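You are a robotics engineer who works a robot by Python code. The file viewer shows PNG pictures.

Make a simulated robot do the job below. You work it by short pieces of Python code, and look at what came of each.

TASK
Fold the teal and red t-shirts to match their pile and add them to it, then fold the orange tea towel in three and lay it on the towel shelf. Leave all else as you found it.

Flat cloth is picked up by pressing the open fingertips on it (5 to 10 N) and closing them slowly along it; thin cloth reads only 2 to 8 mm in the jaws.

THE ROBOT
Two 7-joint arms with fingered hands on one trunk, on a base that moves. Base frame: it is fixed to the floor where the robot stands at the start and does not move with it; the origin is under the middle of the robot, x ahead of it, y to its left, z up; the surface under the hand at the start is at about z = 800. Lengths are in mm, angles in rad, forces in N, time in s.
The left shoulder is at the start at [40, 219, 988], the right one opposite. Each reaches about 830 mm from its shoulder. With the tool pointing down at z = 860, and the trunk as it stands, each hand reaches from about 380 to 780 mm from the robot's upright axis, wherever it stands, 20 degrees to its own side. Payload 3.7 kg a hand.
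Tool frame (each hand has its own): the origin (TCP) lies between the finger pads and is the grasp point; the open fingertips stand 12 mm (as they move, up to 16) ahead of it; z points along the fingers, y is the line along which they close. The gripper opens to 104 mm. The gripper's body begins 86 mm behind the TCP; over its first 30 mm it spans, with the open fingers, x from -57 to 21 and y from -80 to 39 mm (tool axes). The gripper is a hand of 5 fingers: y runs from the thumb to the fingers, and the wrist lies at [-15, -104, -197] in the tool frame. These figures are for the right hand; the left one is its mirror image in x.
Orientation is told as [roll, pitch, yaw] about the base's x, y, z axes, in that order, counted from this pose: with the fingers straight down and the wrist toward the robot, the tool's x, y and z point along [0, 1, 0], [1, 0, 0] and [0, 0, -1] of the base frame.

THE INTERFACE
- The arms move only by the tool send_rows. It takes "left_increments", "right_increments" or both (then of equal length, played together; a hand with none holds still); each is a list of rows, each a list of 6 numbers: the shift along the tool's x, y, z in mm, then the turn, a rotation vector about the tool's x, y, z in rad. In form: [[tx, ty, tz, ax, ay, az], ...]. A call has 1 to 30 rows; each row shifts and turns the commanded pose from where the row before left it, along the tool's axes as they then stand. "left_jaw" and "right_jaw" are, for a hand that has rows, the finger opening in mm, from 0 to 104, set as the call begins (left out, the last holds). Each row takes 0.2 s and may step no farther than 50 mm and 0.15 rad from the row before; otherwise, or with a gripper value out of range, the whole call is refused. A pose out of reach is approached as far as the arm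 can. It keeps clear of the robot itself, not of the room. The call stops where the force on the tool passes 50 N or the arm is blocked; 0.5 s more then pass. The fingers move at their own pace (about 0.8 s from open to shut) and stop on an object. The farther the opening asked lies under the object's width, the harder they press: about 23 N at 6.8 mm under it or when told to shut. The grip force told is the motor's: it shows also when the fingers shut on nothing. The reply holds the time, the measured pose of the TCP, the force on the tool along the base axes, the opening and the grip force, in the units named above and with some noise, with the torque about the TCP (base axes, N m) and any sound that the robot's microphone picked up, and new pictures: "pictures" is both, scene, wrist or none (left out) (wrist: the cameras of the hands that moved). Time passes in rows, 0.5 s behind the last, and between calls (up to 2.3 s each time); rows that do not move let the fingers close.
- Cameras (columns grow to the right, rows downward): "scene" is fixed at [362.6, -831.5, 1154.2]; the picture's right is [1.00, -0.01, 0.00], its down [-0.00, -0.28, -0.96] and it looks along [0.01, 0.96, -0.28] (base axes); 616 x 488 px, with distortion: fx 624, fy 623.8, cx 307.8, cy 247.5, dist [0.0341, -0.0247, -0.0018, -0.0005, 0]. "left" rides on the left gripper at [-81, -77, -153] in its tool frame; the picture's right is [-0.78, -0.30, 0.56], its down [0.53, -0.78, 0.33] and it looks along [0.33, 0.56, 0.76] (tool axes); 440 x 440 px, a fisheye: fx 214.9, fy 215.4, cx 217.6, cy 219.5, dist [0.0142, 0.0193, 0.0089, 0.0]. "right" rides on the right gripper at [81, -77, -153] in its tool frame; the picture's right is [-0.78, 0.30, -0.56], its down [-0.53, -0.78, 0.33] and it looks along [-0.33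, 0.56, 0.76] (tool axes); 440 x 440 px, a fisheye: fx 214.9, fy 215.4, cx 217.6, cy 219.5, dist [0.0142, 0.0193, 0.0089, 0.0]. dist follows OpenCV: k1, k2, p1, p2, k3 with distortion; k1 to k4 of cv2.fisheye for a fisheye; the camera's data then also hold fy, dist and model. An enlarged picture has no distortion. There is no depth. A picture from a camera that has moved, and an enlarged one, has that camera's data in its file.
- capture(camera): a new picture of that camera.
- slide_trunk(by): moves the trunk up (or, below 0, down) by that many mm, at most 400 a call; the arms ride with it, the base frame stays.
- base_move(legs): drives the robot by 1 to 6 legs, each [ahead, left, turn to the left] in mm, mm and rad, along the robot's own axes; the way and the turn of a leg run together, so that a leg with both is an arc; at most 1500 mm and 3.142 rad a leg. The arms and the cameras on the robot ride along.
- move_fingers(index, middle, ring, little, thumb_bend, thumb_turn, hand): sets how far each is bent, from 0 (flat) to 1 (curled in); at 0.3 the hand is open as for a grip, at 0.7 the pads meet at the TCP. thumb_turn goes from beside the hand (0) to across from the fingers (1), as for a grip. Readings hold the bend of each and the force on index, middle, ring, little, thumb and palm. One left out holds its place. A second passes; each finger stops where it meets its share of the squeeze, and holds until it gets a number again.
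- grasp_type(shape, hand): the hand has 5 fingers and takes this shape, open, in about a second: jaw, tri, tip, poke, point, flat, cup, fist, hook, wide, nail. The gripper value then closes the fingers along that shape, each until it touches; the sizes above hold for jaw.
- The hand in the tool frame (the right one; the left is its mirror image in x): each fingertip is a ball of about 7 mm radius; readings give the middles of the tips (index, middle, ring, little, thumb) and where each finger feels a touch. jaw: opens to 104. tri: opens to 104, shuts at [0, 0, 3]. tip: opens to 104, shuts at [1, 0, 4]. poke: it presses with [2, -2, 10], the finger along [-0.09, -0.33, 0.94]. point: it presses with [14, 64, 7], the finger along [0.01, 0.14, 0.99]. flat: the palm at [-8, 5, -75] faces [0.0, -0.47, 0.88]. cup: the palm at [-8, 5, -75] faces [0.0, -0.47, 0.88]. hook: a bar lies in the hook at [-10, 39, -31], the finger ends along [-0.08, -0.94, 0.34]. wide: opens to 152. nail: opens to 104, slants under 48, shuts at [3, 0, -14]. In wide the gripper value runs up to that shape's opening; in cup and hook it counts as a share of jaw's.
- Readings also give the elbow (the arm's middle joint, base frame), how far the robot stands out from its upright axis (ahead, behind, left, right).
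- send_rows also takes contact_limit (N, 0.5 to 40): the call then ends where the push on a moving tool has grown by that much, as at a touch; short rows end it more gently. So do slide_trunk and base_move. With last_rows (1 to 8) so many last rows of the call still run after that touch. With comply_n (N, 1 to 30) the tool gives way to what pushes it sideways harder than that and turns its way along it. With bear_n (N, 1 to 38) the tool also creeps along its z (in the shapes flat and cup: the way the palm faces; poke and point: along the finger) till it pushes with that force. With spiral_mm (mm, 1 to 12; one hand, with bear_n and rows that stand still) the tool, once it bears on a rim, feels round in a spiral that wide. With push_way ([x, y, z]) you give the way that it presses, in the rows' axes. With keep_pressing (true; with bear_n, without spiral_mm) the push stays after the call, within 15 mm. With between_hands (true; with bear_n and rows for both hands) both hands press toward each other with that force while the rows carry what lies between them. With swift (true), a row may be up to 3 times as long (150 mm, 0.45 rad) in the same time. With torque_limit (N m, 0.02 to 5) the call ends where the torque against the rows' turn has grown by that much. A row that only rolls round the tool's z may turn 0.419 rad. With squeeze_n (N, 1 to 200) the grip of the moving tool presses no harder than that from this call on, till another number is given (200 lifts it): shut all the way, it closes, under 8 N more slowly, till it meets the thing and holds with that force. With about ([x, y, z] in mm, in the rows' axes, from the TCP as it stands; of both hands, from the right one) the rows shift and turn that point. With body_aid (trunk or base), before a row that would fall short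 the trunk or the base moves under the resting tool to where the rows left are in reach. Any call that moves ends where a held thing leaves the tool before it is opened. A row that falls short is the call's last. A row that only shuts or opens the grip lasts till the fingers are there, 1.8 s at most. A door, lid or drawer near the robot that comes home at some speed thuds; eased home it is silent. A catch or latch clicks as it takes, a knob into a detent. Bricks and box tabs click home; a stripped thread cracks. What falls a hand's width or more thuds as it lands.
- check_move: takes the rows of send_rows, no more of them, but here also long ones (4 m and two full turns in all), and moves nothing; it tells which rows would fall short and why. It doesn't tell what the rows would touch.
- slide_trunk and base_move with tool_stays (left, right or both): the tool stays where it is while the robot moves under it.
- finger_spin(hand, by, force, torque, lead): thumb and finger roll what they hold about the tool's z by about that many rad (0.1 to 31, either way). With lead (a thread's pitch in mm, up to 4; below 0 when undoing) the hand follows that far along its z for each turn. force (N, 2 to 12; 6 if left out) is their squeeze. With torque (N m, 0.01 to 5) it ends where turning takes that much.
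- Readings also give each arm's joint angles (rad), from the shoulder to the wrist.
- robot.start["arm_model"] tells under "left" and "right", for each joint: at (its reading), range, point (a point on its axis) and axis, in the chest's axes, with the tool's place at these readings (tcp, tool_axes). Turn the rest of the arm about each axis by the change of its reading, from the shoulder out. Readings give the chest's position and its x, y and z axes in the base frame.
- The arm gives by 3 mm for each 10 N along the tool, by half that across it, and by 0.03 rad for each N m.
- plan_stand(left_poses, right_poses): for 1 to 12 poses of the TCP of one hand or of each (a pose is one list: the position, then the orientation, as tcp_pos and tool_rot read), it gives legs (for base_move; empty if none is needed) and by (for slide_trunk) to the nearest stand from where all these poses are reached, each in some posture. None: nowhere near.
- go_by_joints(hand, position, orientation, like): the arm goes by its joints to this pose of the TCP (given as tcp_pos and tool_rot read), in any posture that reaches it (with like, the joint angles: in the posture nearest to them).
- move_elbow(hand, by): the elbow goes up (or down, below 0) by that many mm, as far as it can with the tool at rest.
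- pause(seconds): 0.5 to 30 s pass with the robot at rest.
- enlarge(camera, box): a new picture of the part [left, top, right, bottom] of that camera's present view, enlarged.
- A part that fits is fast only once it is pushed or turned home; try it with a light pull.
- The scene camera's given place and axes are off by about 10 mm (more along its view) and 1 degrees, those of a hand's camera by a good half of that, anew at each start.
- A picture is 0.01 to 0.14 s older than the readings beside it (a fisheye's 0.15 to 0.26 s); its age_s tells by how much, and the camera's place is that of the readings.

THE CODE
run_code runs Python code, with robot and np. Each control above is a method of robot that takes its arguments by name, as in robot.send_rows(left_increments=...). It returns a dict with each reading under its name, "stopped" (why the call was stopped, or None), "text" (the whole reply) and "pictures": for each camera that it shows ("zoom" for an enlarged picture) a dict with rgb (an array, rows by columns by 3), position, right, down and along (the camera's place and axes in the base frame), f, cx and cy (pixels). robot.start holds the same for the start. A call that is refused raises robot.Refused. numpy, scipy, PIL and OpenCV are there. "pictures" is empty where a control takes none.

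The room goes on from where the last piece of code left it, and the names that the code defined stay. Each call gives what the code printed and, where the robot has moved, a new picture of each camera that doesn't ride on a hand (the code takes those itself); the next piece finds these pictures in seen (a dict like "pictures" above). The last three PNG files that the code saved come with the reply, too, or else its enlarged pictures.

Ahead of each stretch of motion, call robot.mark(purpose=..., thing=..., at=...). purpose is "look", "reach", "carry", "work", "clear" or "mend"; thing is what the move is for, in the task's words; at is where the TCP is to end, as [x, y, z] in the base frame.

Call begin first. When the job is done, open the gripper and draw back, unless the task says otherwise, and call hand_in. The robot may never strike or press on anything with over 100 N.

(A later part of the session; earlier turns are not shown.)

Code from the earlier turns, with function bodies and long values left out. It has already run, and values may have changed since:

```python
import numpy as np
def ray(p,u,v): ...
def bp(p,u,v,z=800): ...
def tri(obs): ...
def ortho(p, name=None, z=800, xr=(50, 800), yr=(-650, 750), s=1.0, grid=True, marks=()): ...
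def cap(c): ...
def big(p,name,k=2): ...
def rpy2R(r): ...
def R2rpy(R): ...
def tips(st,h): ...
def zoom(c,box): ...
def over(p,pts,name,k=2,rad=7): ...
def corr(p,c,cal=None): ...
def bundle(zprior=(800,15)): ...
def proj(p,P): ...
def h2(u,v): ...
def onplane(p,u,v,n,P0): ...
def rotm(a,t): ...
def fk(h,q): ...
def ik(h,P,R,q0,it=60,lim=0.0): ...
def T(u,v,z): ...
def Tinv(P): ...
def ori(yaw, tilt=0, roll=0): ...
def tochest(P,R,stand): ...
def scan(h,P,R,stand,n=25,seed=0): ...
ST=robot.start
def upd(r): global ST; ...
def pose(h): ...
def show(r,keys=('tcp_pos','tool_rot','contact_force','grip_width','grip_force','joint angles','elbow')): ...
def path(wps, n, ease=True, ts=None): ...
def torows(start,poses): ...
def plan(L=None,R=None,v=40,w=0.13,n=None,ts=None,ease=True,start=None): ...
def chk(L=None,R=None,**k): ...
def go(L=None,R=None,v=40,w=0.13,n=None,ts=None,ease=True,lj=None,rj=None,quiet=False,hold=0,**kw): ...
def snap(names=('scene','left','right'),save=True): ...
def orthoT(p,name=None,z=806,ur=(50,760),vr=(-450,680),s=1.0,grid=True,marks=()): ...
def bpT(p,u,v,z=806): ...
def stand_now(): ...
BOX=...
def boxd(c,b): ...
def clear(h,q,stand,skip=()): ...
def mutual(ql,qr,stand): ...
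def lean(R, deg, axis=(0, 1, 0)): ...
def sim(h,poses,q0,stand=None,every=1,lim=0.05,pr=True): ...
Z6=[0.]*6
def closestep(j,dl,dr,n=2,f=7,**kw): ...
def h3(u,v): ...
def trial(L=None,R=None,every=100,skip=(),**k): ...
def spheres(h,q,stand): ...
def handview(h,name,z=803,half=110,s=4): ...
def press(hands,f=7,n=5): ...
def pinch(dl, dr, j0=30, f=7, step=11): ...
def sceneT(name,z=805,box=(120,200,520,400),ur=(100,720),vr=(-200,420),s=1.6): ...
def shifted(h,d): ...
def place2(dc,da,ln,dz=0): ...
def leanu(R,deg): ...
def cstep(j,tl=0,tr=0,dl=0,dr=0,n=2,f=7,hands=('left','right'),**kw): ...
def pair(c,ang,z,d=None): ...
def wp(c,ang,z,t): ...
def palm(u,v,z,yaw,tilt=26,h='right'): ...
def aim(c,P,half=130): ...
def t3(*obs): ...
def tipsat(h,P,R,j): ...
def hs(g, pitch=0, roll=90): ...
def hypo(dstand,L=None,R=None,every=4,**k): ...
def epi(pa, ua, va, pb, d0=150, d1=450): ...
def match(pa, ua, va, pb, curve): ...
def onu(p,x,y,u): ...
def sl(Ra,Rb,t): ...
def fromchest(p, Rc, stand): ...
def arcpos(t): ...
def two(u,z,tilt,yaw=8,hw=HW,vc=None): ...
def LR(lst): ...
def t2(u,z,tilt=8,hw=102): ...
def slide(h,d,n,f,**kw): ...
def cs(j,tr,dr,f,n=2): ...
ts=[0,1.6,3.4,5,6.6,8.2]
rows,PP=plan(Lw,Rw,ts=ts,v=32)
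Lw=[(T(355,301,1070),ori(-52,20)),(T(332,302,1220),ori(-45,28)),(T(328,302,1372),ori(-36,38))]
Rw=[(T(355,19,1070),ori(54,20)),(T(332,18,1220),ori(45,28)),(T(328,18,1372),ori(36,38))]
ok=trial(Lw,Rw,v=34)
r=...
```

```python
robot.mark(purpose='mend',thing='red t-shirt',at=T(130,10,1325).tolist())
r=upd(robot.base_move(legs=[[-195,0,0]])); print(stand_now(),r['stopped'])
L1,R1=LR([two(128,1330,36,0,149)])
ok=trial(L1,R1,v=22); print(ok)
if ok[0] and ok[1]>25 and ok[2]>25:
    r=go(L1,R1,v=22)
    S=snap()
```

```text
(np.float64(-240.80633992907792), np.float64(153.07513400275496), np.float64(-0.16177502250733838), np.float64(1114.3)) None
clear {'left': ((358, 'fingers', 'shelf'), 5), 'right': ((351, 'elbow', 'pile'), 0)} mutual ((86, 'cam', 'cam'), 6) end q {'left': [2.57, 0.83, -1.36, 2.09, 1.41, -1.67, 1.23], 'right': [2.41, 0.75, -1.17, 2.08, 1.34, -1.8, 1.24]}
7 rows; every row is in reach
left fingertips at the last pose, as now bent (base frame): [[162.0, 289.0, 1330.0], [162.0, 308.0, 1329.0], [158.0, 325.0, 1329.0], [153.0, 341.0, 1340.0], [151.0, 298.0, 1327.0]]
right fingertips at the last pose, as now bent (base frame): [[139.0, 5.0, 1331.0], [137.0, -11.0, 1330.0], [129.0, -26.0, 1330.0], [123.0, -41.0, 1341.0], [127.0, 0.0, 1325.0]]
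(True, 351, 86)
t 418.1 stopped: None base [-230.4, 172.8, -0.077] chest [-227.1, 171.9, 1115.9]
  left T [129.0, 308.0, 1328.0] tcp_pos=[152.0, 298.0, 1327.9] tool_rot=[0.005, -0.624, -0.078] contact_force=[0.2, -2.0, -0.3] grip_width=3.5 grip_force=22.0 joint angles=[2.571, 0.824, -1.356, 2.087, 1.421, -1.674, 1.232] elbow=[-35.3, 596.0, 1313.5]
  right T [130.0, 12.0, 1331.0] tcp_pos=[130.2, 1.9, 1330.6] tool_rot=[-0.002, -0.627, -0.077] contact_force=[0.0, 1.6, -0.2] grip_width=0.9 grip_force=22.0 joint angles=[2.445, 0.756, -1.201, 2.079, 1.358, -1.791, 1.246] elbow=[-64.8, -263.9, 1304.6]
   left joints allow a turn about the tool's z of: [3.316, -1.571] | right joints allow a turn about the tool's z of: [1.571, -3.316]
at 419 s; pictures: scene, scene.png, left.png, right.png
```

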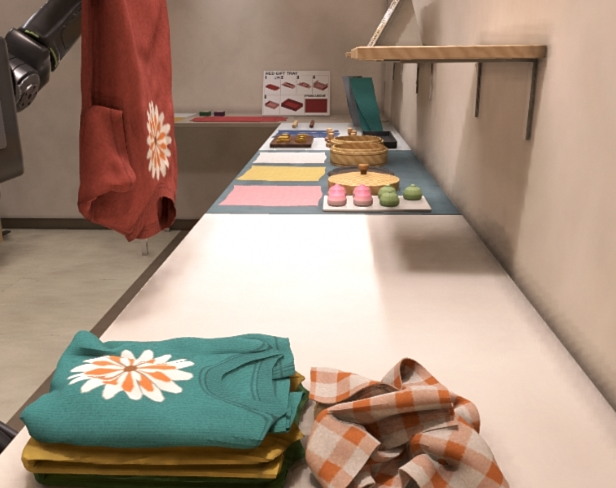

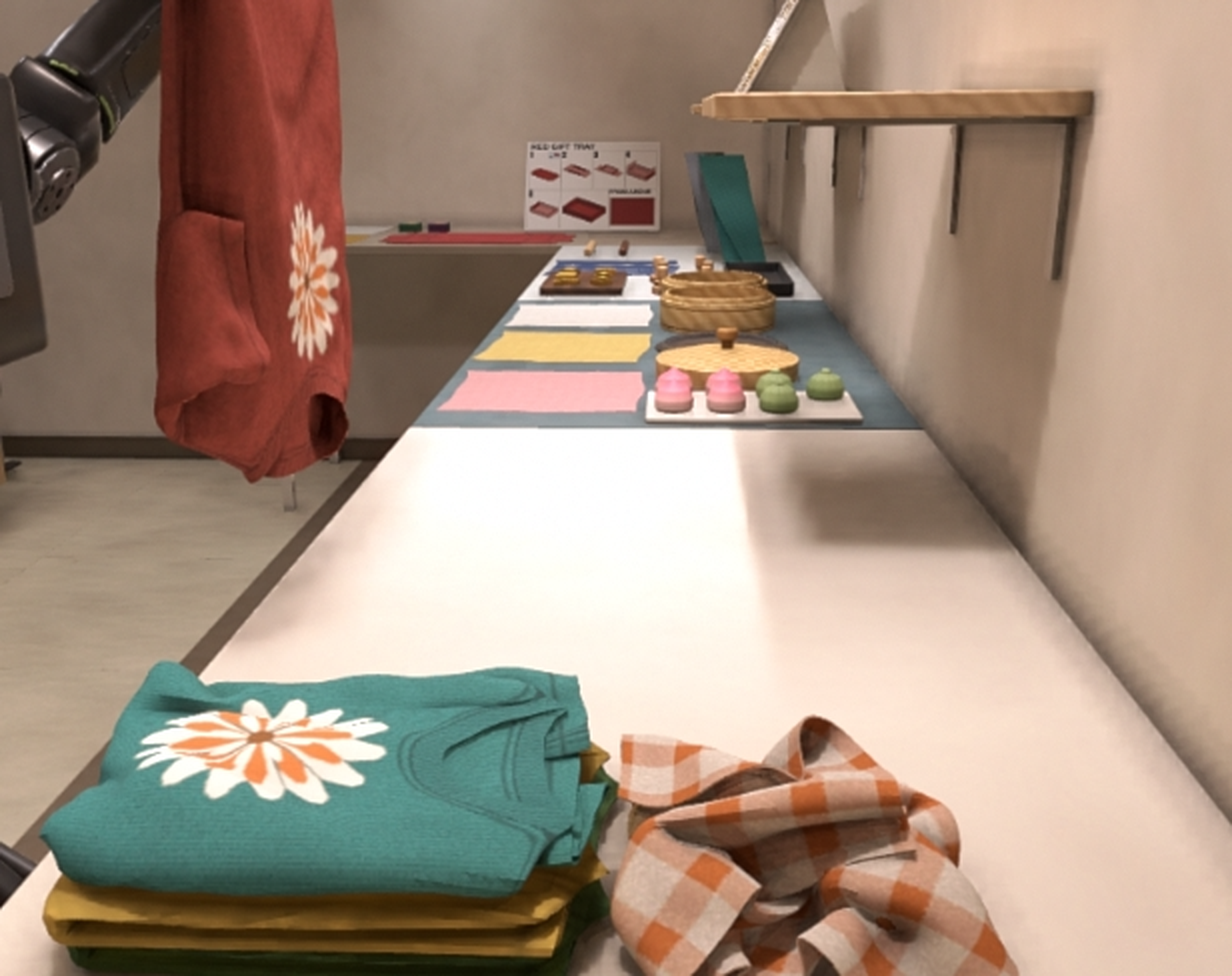

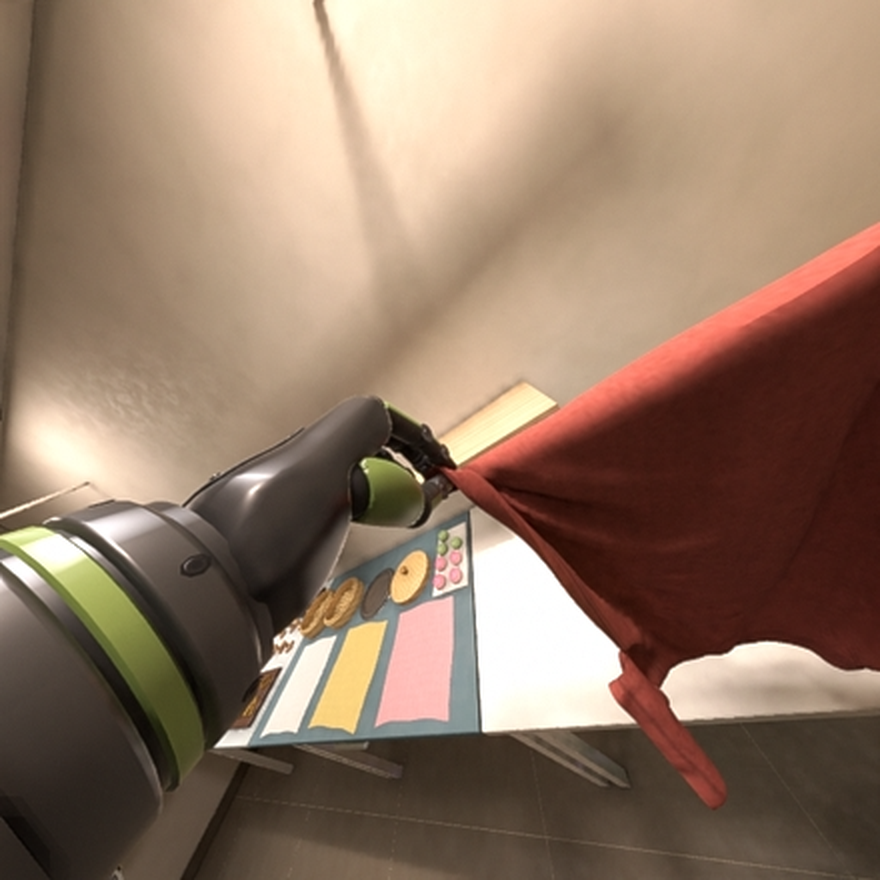

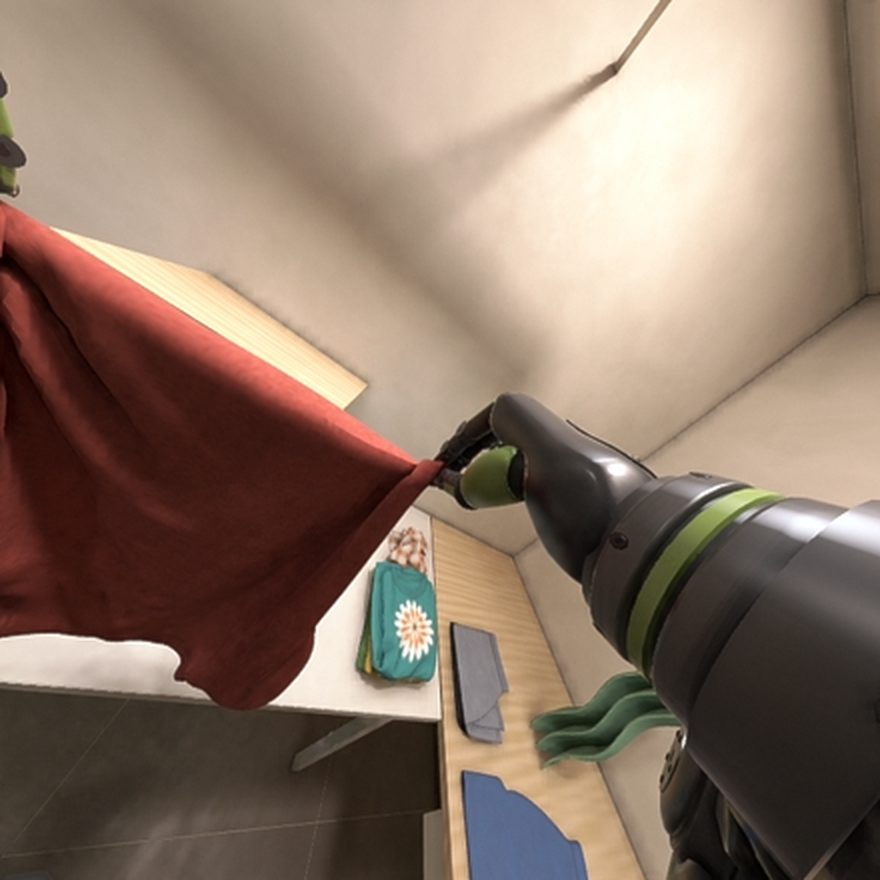

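```python
def two2(u,z,ln,yaw=88,tilt=0,hw=143,vc=160):
    return (T(u,vc+hw,z),lean(ori(-yaw,tilt),ln)),(T(u,vc-hw,z),lean(ori(yaw,tilt),ln))
L1,R1=LR([two2(128,1330,-58,88,0,143)])
ok=trial(L1,R1,v=22); print(ok)
if ok[0] and ok[1]>25 and ok[2]>25:
    r=go(L1,R1,v=22)
    S=snap()
```

```text
clear {'left': ((355, 'fingers', 'shelf'), 0), 'right': ((354, 'upper', 'pile'), 14)} mutual ((86, 'cam', 'cam'), 0) end q {'left': [2.35, 0.99, -1.17, 1.98, 1.88, -1.27, -0.59], 'right': [2.22, 0.92, -1.01, 1.98, 1.81, -1.34, -0.54]}
15 rows; every row is in reach
left fingertips at the last pose, as now bent (base frame): [[149.0, 283.0, 1320.0], [159.0, 285.0, 1336.0], [166.0, 290.0, 1352.0], [163.0, 289.0, 1372.0], [150.0, 295.0, 1329.0]]
right fingertips at the last pose, as now bent (base frame): [[130.0, 16.0, 1323.0], [139.0, 13.0, 1337.0], [143.0, 7.0, 1352.0], [141.0, 9.0, 1372.0], [131.0, 3.0, 1329.0]]
(True, 354, 86)
t 423.8 stopped: None base [-230.4, 172.8, -0.077] chest [-226.8, 171.9, 1116.1]
  left T [128.0, 304.0, 1330.0] tcp_pos=[150.1, 293.4, 1330.3] tool_rot=[1.011, -0.029, -1.626] contact_force=[0.0, -1.9, 0.3] grip_width=3.8 grip_force=22.1 joint angles=[2.332, 0.983, -1.14, 1.969, 1.883, -1.286, -0.592] elbow=[-20.4, 631.7, 1251.1]
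  right T [127.0, 17.0, 1328.0] tcp_pos=[127.8, 7.6, 1328.2] tool_rot=[-1.013, -0.032, 1.48] contact_force=[0.3, 1.2, -0.3] grip_width=1.1 grip_force=22.1 joint angles=[2.208, 0.918, -0.976, 1.984, 1.799, -1.363, -0.529] elbow=[-62.2, -300.1, 1245.7]
   left joints allow a turn about the tool's z of: [2.793, -3.142] | right joints allow a turn about the tool's z of: [1.92, -2.793]
at 425 s; pictures: scene, scene.png, left.png, right.png
```

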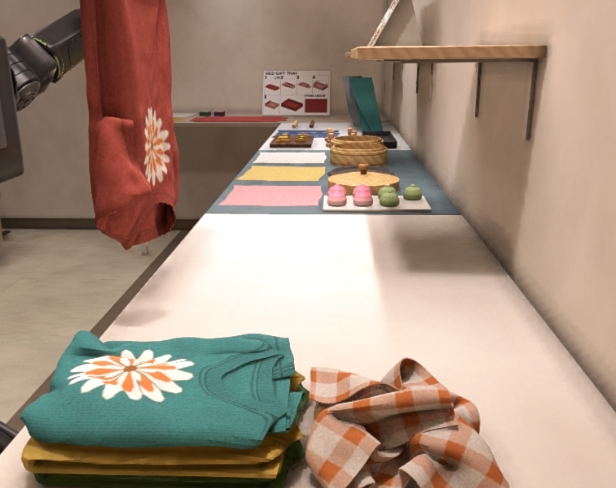

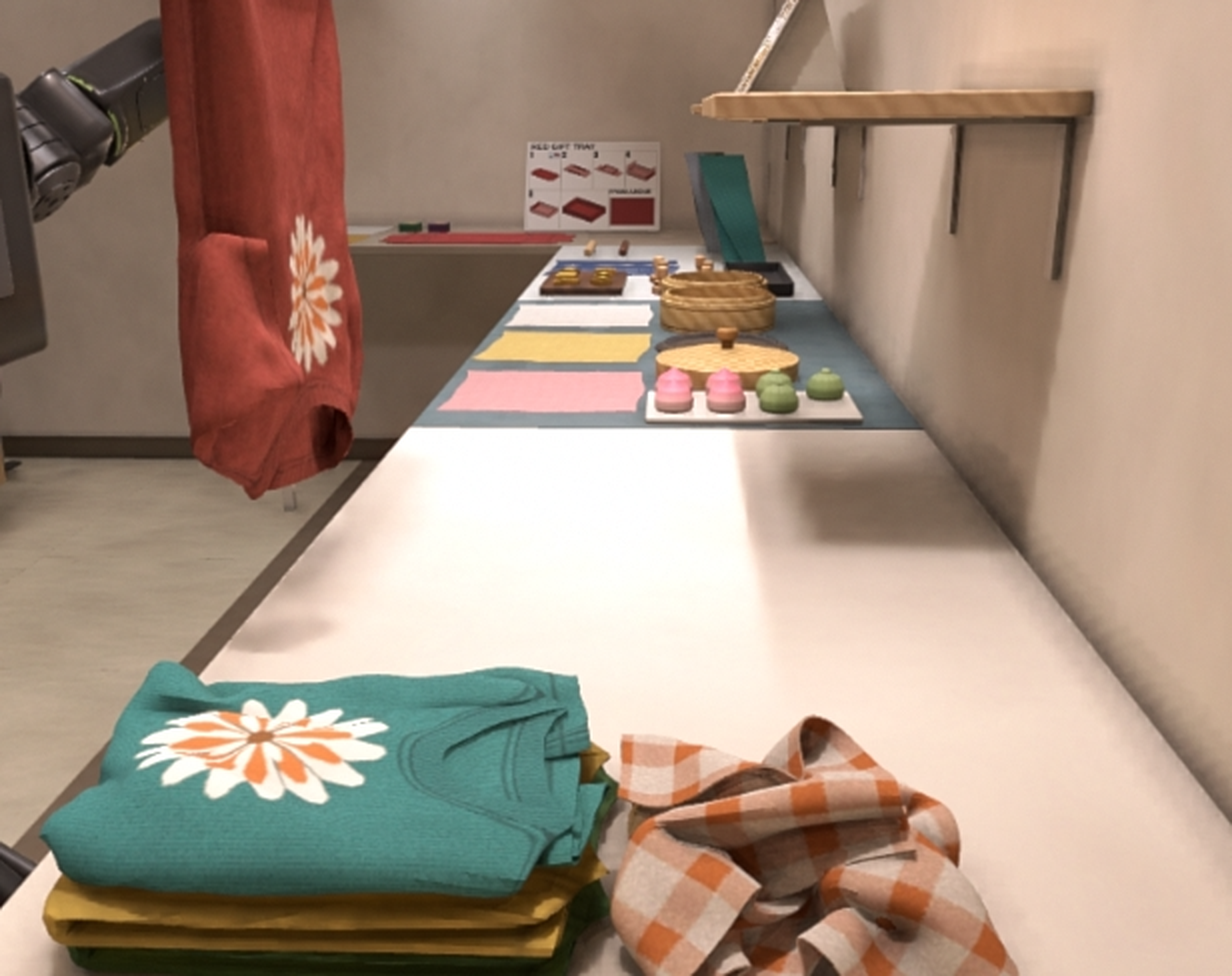

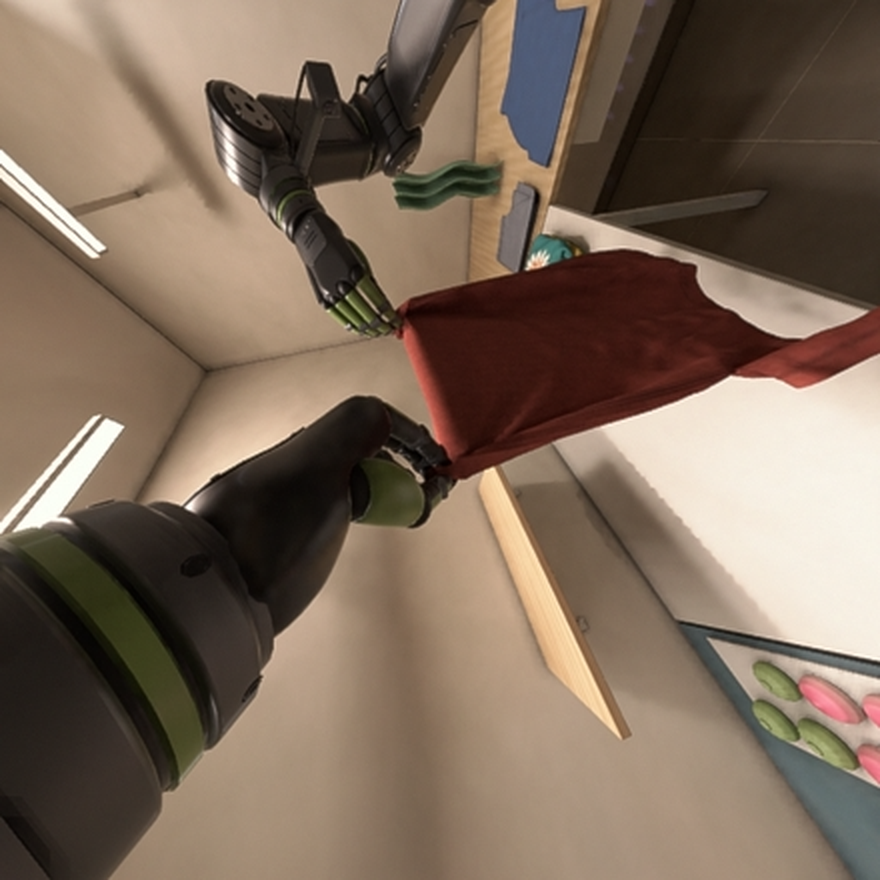

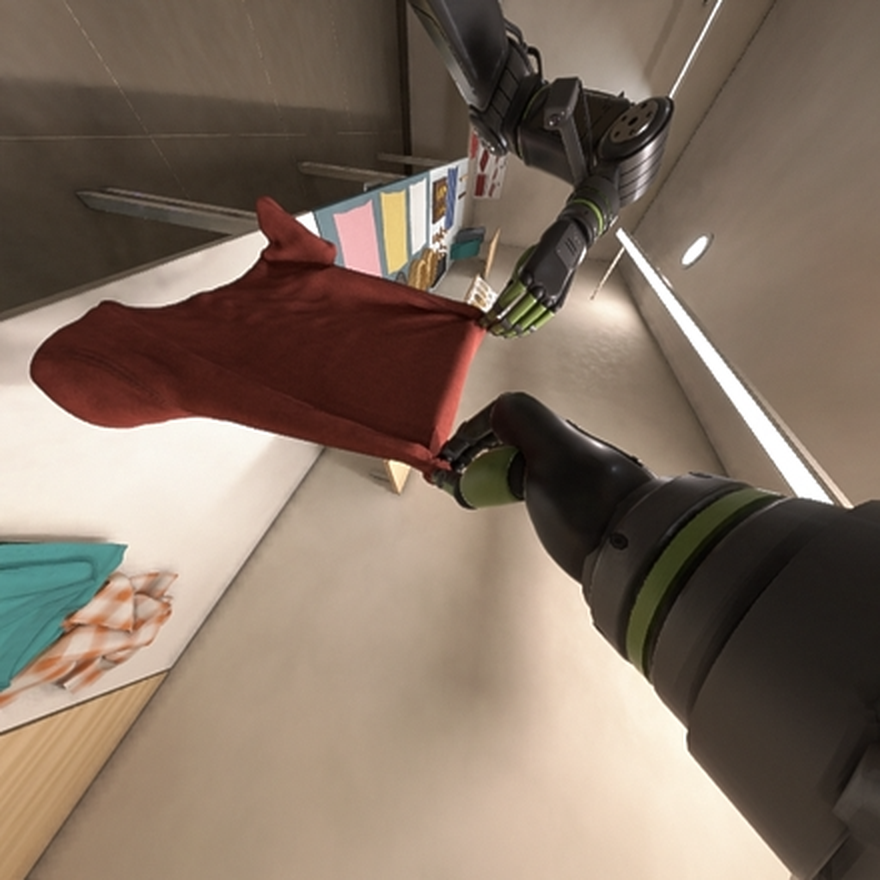

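```python
L2,R2=LR([two2(180,1252,-56,vc=140),two2(300,1125,-52,vc=172),two2(432,985,-48,vc=176)])
ok=trial(L2,R2,v=32,ts=[0,1.1,3,5]); print(ok)
if ok[0] and ok[1]>25:
    robot.mark(purpose='mend',thing='red t-shirt',at=R2[-1][0].tolist())
    r=go(L2,R2,v=32,ts=[0,1.1,3,5])
    S=snap()
```

```text
clear {'left': ((75, 'knuckle', 'shelf'), 16), 'right': ((105, 'fingers', 'shelf'), 14)} mutual ((167, 'fingers', 'fingers'), 2) end q {'left': [1.52, 0.76, -1.46, 1.38, 1.75, -0.63, -1.32], 'right': [1.43, 0.66, -1.32, 1.39, 1.54, -0.69, -1.17]}
18 rows; every row is in reach
left fingertips at the last pose, as now bent (base frame): [[454.0, 273.0, 976.0], [464.0, 276.0, 990.0], [474.0, 282.0, 1004.0], [475.0, 280.0, 1024.0], [456.0, 287.0, 985.0]]
right fingertips at the last pose, as now bent (base frame): [[436.0, 11.0, 981.0], [445.0, 7.0, 992.0], [453.0, 1.0, 1006.0], [454.0, 2.0, 1025.0], [435.0, -3.0, 985.0]]
(True, 75, 167)
t 428.5 stopped: None base [-230.4, 172.8, -0.077] chest [-224.0, 171.8, 1113.0]
  left T [434.0, 318.0, 984.0] tcp_pos=[456.6, 285.2, 983.6] tool_rot=[0.837, -0.032, -1.622] contact_force=[0.4, -0.7, -0.3] grip_width=3.8 grip_force=22.2 joint angles=[1.529, 0.761, -1.463, 1.393, 1.752, -0.63, -1.312] elbow=[85.8, 573.0, 1104.4]
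  right T [432.0, 33.0, 986.0] tcp_pos=[433.1, 1.0, 985.6] tool_rot=[-0.837, -0.027, 1.47] contact_force=[0.3, 1.2, 0.9] grip_width=1.1 grip_force=21.7 joint angles=[1.459, 0.681, -1.347, 1.419, 1.536, -0.681, -1.14] elbow=[41.0, -251.7, 1090.1]
   left joints allow a turn about the tool's z of: [2.618, -0.349] | right joints allow a turn about the tool's z of: [2.967, -2.618]
at 429 s; pictures: scene, scene.png, left.png, right.png
```

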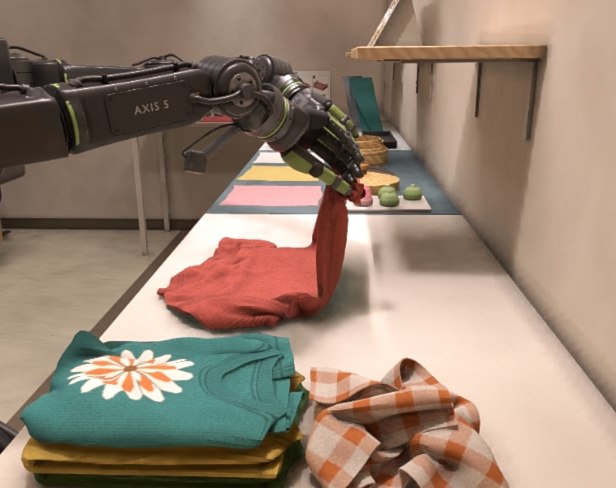

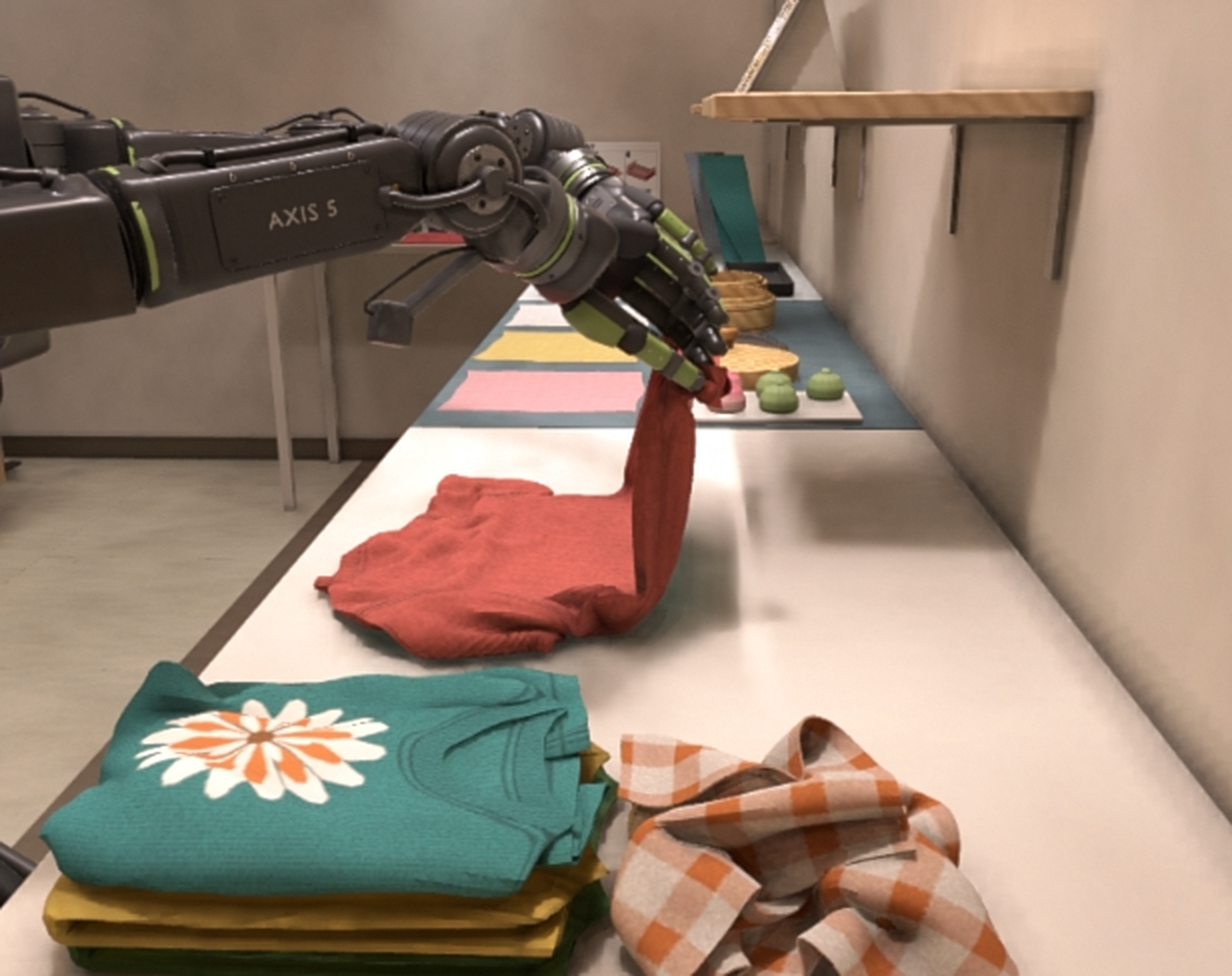

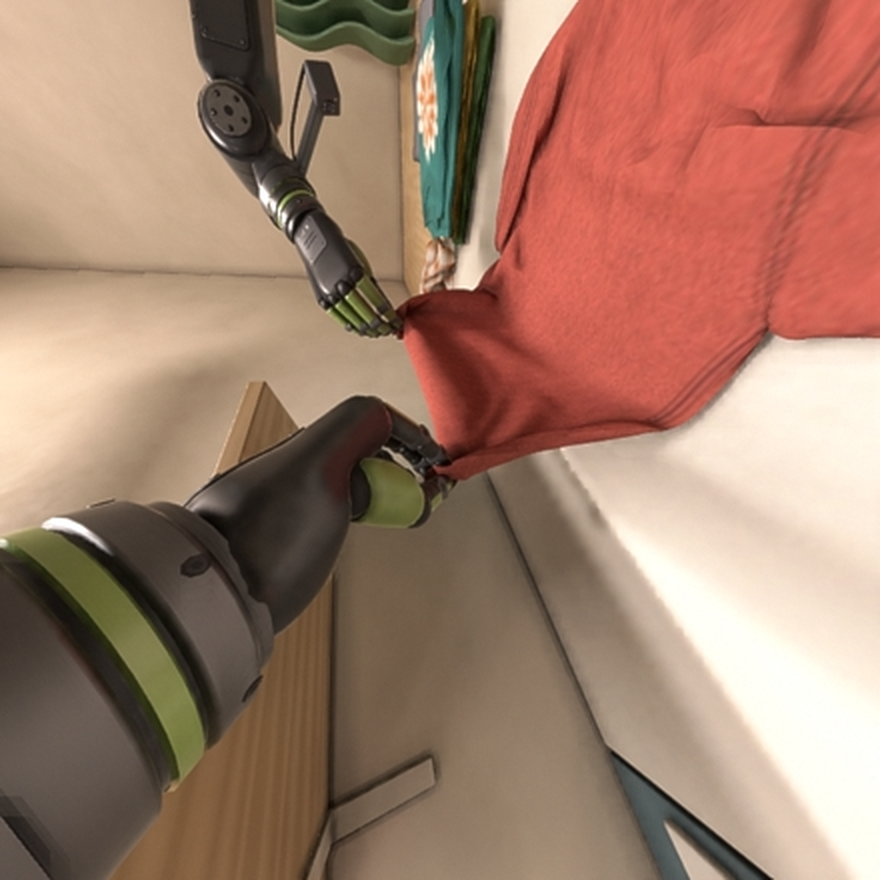

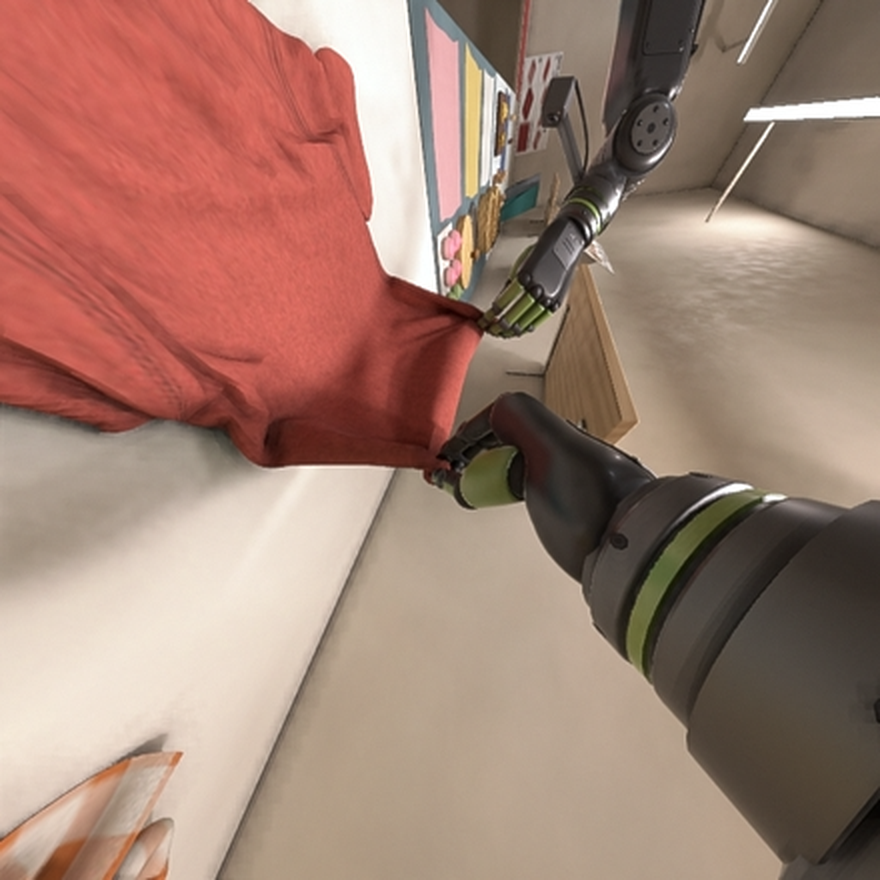

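```python
print(BOX)
p=cap('scene'); big(p,'s.png')
```

```text
{'shelf': ([453, 143, 1145], [720, 610, 1170]), 'wall': ([713, -2000, 0], [900, 3000, 3000]), 'table': ([110, -420, 760], [720, 1500, 801]), 'pile': ([145, -380, 800], [395, -165, 875]), 'towel': ([395, -390, 800], [580, -205, 880]), 'brk': ([700, 180, 1030], [720, 205, 1150]), 'wood': ([-1500, -1100, 700], [720, -420, 803]), 'grey': ([80, -680, 800], [290, -440, 835]), 'buns': ([380, 640, 800], [700, 1300, 900])}
at 429 s; pictures: s.png
```

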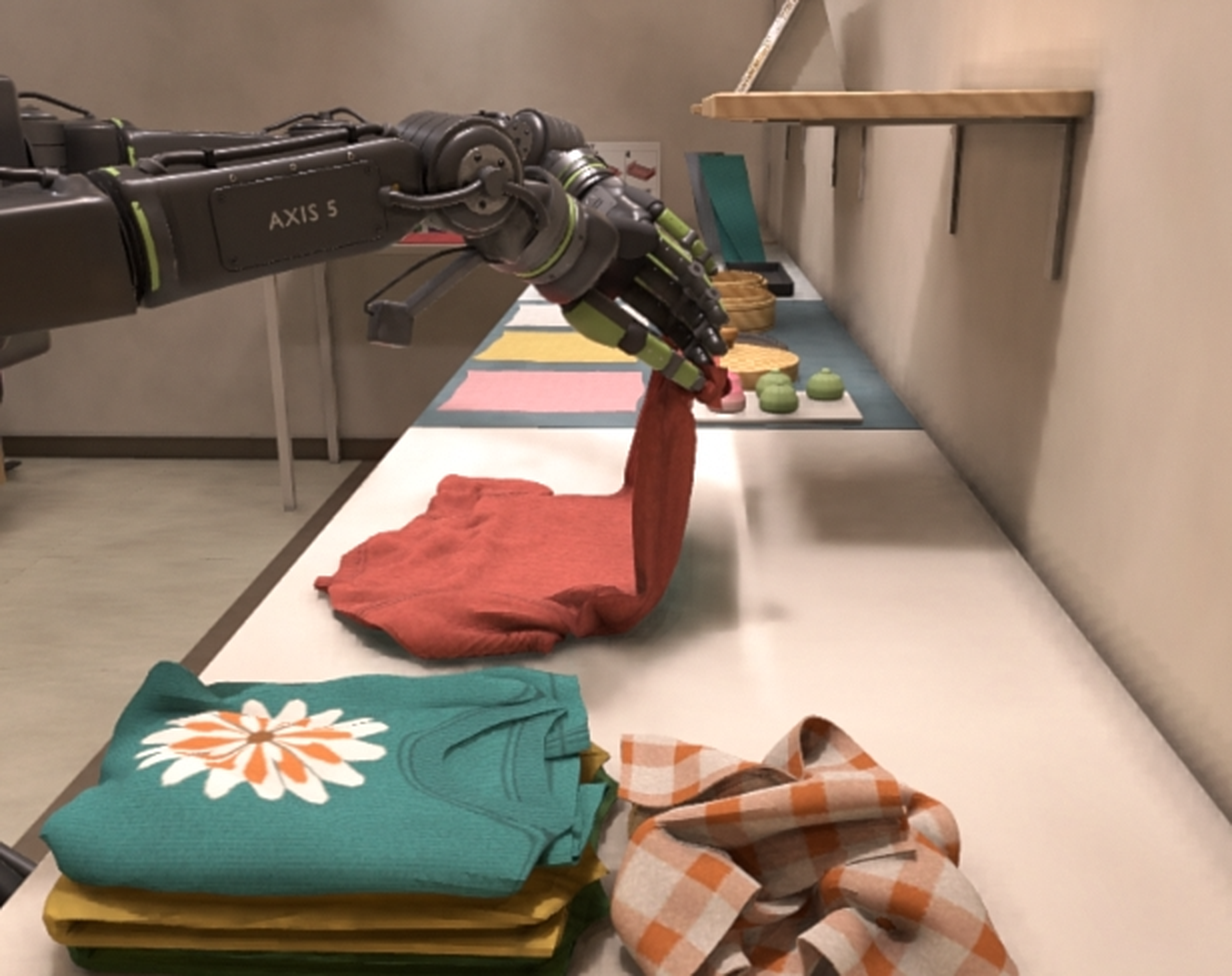

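```python
show(ST)
S=snap()
print(stand_now())
L,R=LR([two2(490,935,-42,vc=170),two2(545,880,-35,vc=165),two2(598,835,-27,vc=160),two2(600,822,-25,vc=160)])
Q=hypo([195,0,0],L,R)
```

```text
t 428.5 stopped: None base [-230.4, 172.8, -0.077] chest [-224.0, 171.8, 1113.0]
  left T [434.0, 318.0, 984.0] tcp_pos=[456.6, 285.2, 983.6] tool_rot=[0.837, -0.032, -1.622] contact_force=[0.4, -0.7, -0.3] grip_width=3.8 grip_force=22.2 joint angles=[1.529, 0.761, -1.463, 1.393, 1.752, -0.63, -1.312] elbow=[85.8, 573.0, 1104.4]
  right T [432.0, 33.0, 986.0] tcp_pos=[433.1, 1.0, 985.6] tool_rot=[-0.837, -0.027, 1.47] contact_force=[0.3, 1.2, 0.9] grip_width=1.1 grip_force=21.7 joint angles=[1.459, 0.681, -1.347, 1.419, 1.536, -0.681, -1.14] elbow=[41.0, -251.7, 1090.1]
   left joints allow a turn about the tool's z of: [2.618, -0.349] | right joints allow a turn about the tool's z of: [2.967, -2.618]
(np.float64(-236.1158800778544), np.float64(154.72727999632224), np.float64(-0.16177502250733838), np.float64(1113.0))
left 0 [619. 318. 983.] err 0.0 [ 1.53  0.79 -1.48  1.44  1.73 -0.62 -1.27] (-46, 'wrist', 'shelf')
left 4 [503. 314. 956.] err 0.0 [ 1.56  1.04 -1.59  1.94  1.42 -0.58 -0.83] (20, 'wrist', 'shelf')
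left 8 [530. 309. 893.] err 0.0 [ 1.48  0.91 -1.62  1.72  1.6  -0.57 -1.  ] (24, 'wrist', 'shelf')
left 12 [599. 303. 828.] err 0.0 [ 1.36  0.61 -1.54  1.13  1.95 -0.76 -1.4 ] (67, 'wrist', 'shelf')
left 13 [600. 303. 822.] err 0.1 [ 1.35  0.59 -1.53  1.1   1.96 -0.78 -1.42] (70, 'knuckle', 'table')
right 0 [616.  33. 985.] err 0.1 [ 1.46  0.7  -1.36  1.46  1.52 -0.68 -1.1 ] (83, 'fingers', 'wall')
right 4 [502.  28. 956.] err 0.0 [ 1.42  0.94 -1.41  1.94  1.27 -0.69 -0.71] (107, 'knuckle', 'shelf')
right 8 [531.  23. 892.] err 0.0 [ 1.36  0.85 -1.46  1.72  1.46 -0.65 -0.92] (121, 'cam', 'pile')
right 12 [599.  17. 828.] err 0.0 [ 1.29  0.57 -1.41  1.12  1.82 -0.82 -1.36] (75, 'knuckle', 'table')
right 13 [600.  17. 822.] err 0.1 [ 1.28  0.56 -1.4   1.1   1.84 -0.83 -1.37] (70, 'knuckle', 'table')
mutual ((167, 'fingers', 'fingers'), 0)
at 429 s; pictures: scene.png, left.png, right.png
```

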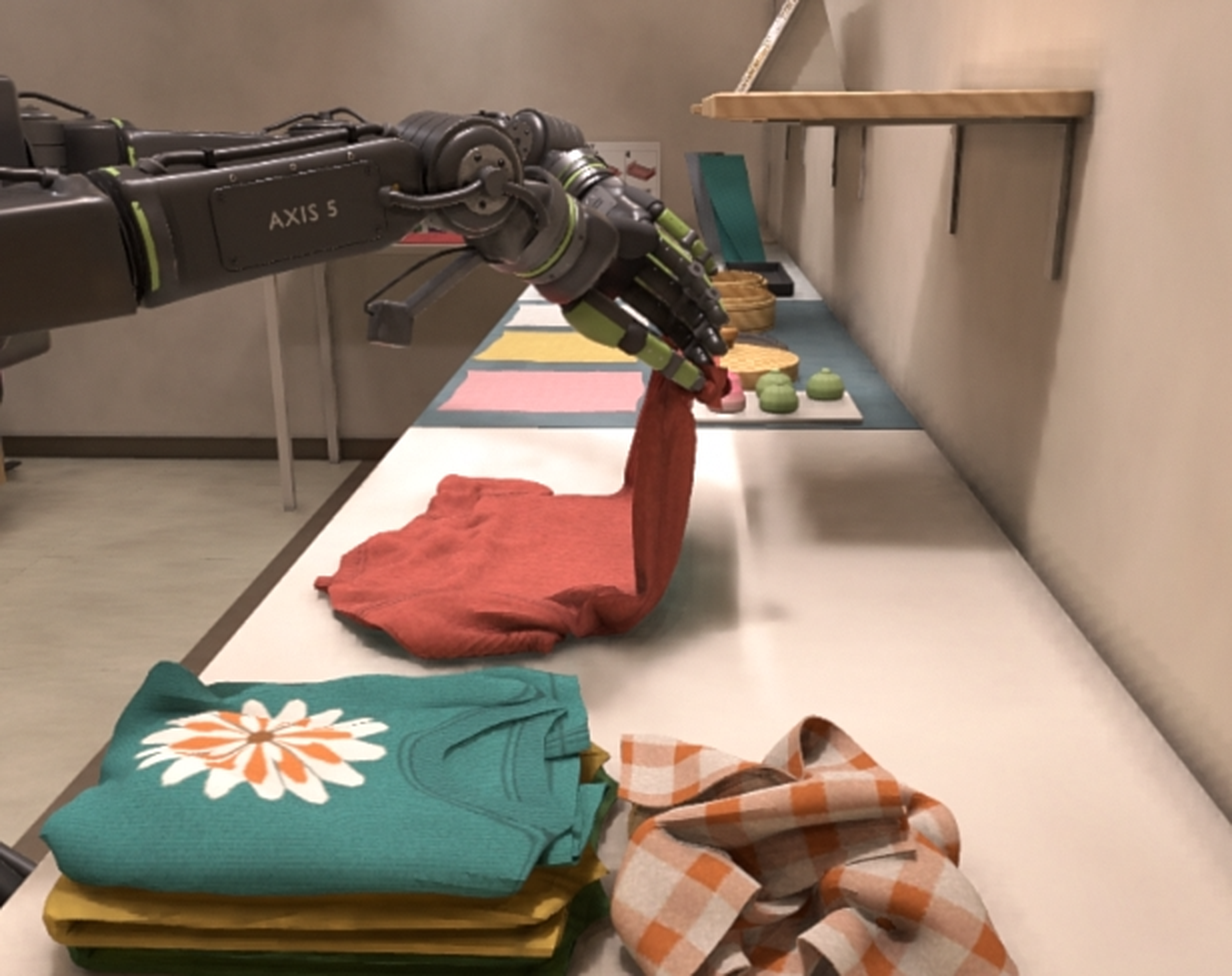

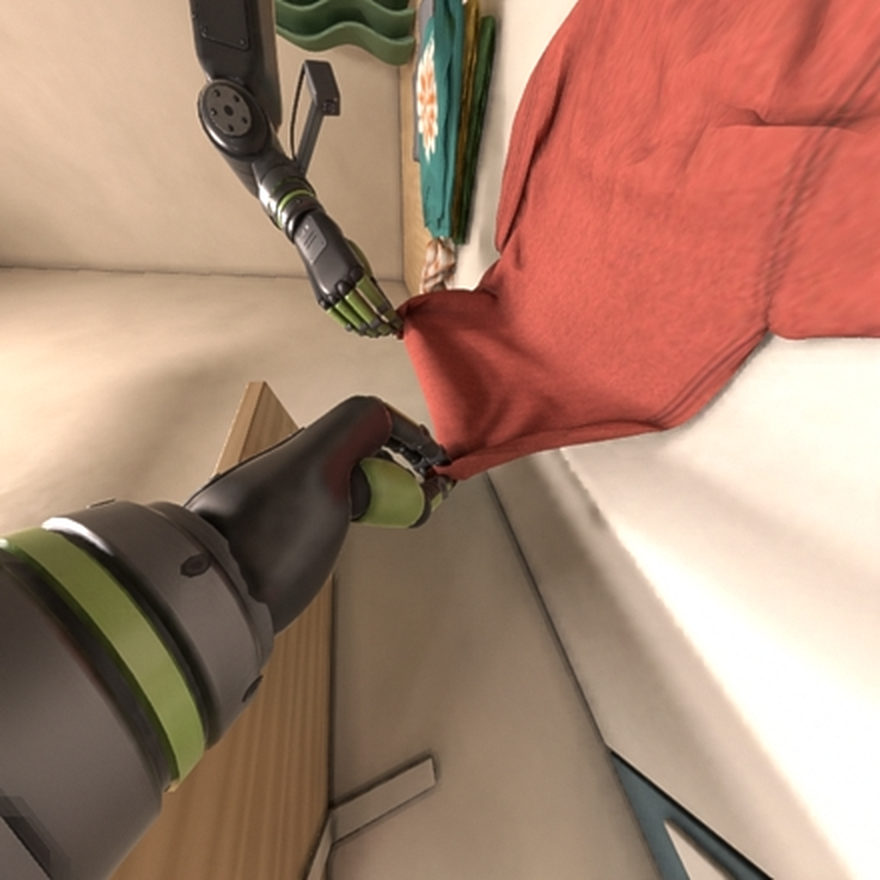

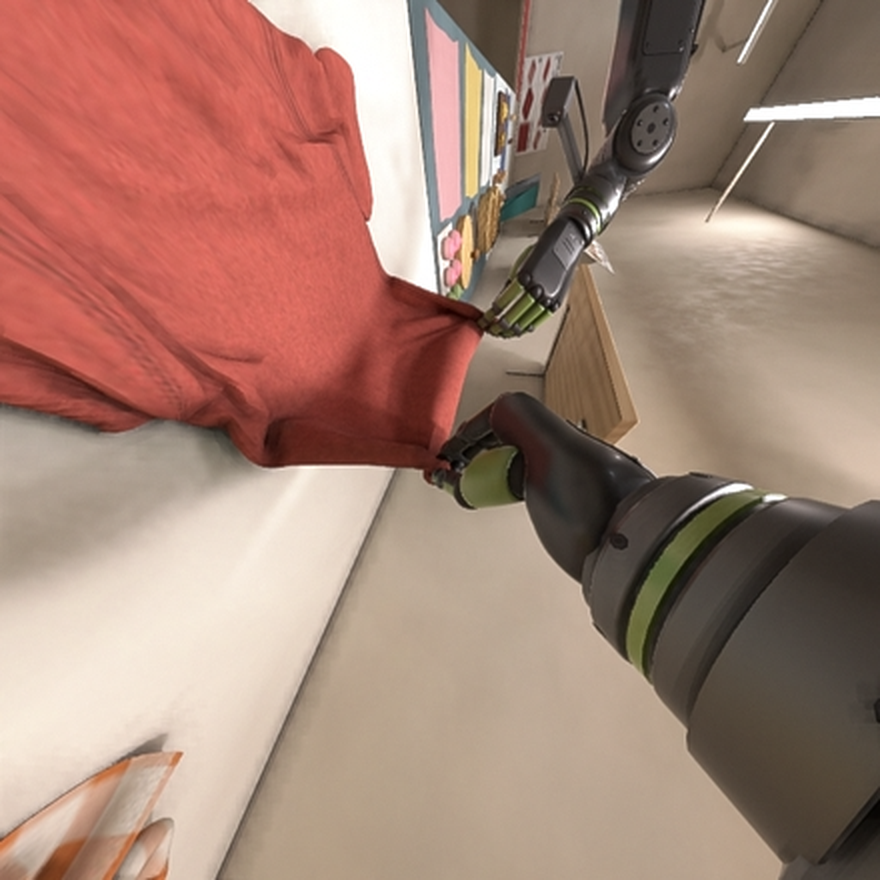

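```python
robot.mark(purpose='work',thing='red t-shirt',at=T(600,303,824).tolist())
r=upd(robot.base_move(legs=[[195,0,0]],tool_stays='both')); show(r); print(stand_now())
L,R=LR([two2(490,925,-45,vc=171),two2(545,873,-38,vc=165),two2(592,840,-29,vc=160)])
ok=trial(L,R,v=25); print(ok)
if ok[0] and ok[1]>15 and r['stopped'] is None:
    go(L,R,v=25)
S=snap()
```

```text
t 433.3 stopped: None base [-33.6, 156.8, -0.079] chest [-30.1, 157.7, 1115.5]
  left T [436.0, 318.0, 985.0] tcp_pos=[458.1, 285.2, 984.8] tool_rot=[0.839, -0.035, -1.621] contact_force=[0.6, -0.9, 0.3] grip_width=3.8 grip_force=22.3 joint angles=[1.573, 1.21, -1.534, 2.243, 1.218, -0.616, -0.606] elbow=[173.6, 649.8, 1118.2]
  right T [433.0, 33.0, 985.0] tcp_pos=[433.9, 1.3, 985.0] tool_rot=[-0.837, -0.029, 1.47] contact_force=[0.1, 0.9, 0.1] grip_width=1.1 grip_force=21.8 joint angles=[1.398, 1.072, -1.333, 2.267, 1.049, -0.768, -0.445] elbow=[141.4, -345.7, 1091.7]
(np.float64(-41.704139475308985), np.float64(155.03568863530737), np.float64(-0.27636658153350313), np.float64(1115.5))
clear {'left': ((40, 'wrist', 'shelf'), 6), 'right': ((86, 'knuckle', 'table'), 11)} mutual ((167, 'fingers', 'fingers'), 0) end q {'left': [1.37, 0.66, -1.56, 1.25, 1.9, -0.69, -1.35], 'right': [1.3, 0.63, -1.43, 1.24, 1.78, -0.75, -1.31]}
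12 rows; every row is in reach
left fingertips at the last pose, as now bent (base frame): [[608.0, 247.0, 833.0], [622.0, 249.0, 843.0], [636.0, 254.0, 852.0], [643.0, 251.0, 871.0], [612.0, 259.0, 840.0]]
right fingertips at the last pose, as now bent (base frame): [[593.0, -16.0, 835.0], [605.0, -21.0, 842.0], [617.0, -27.0, 854.0], [624.0, -26.0, 871.0], [594.0, -31.0, 839.0]]
(True, 40, 167)
t 436.5 stopped: None base [-33.8, 156.8, -0.079] chest [-28.6, 156.8, 1114.3]
  left T [591.0, 302.0, 840.0] tcp_pos=[612.1, 257.6, 840.1] tool_rot=[0.501, -0.014, -1.614] contact_force=[-0.1, -1.5, 0.6] grip_width=3.8 grip_force=22.6 joint angles=[1.372, 0.661, -1.545, 1.258, 1.869, -0.703, -1.328] elbow=[292.6, 536.2, 1064.7]
  right T [592.0, 18.0, 840.0] tcp_pos=[591.6, -26.3, 839.6] tool_rot=[-0.51, -0.02, 1.47] contact_force=[0.3, 0.7, -0.5] grip_width=1.1 grip_force=22.0 joint angles=[1.288, 0.646, -1.407, 1.267, 1.749, -0.75, -1.286] elbow=[231.5, -261.1, 1040.6]
   left joints allow a turn about the tool's z of: [2.094, -0.349] | right joints allow a turn about the tool's z of: [0.349, -2.094]
at 437 s; pictures: scene, scene.png, left.png, right.png
```

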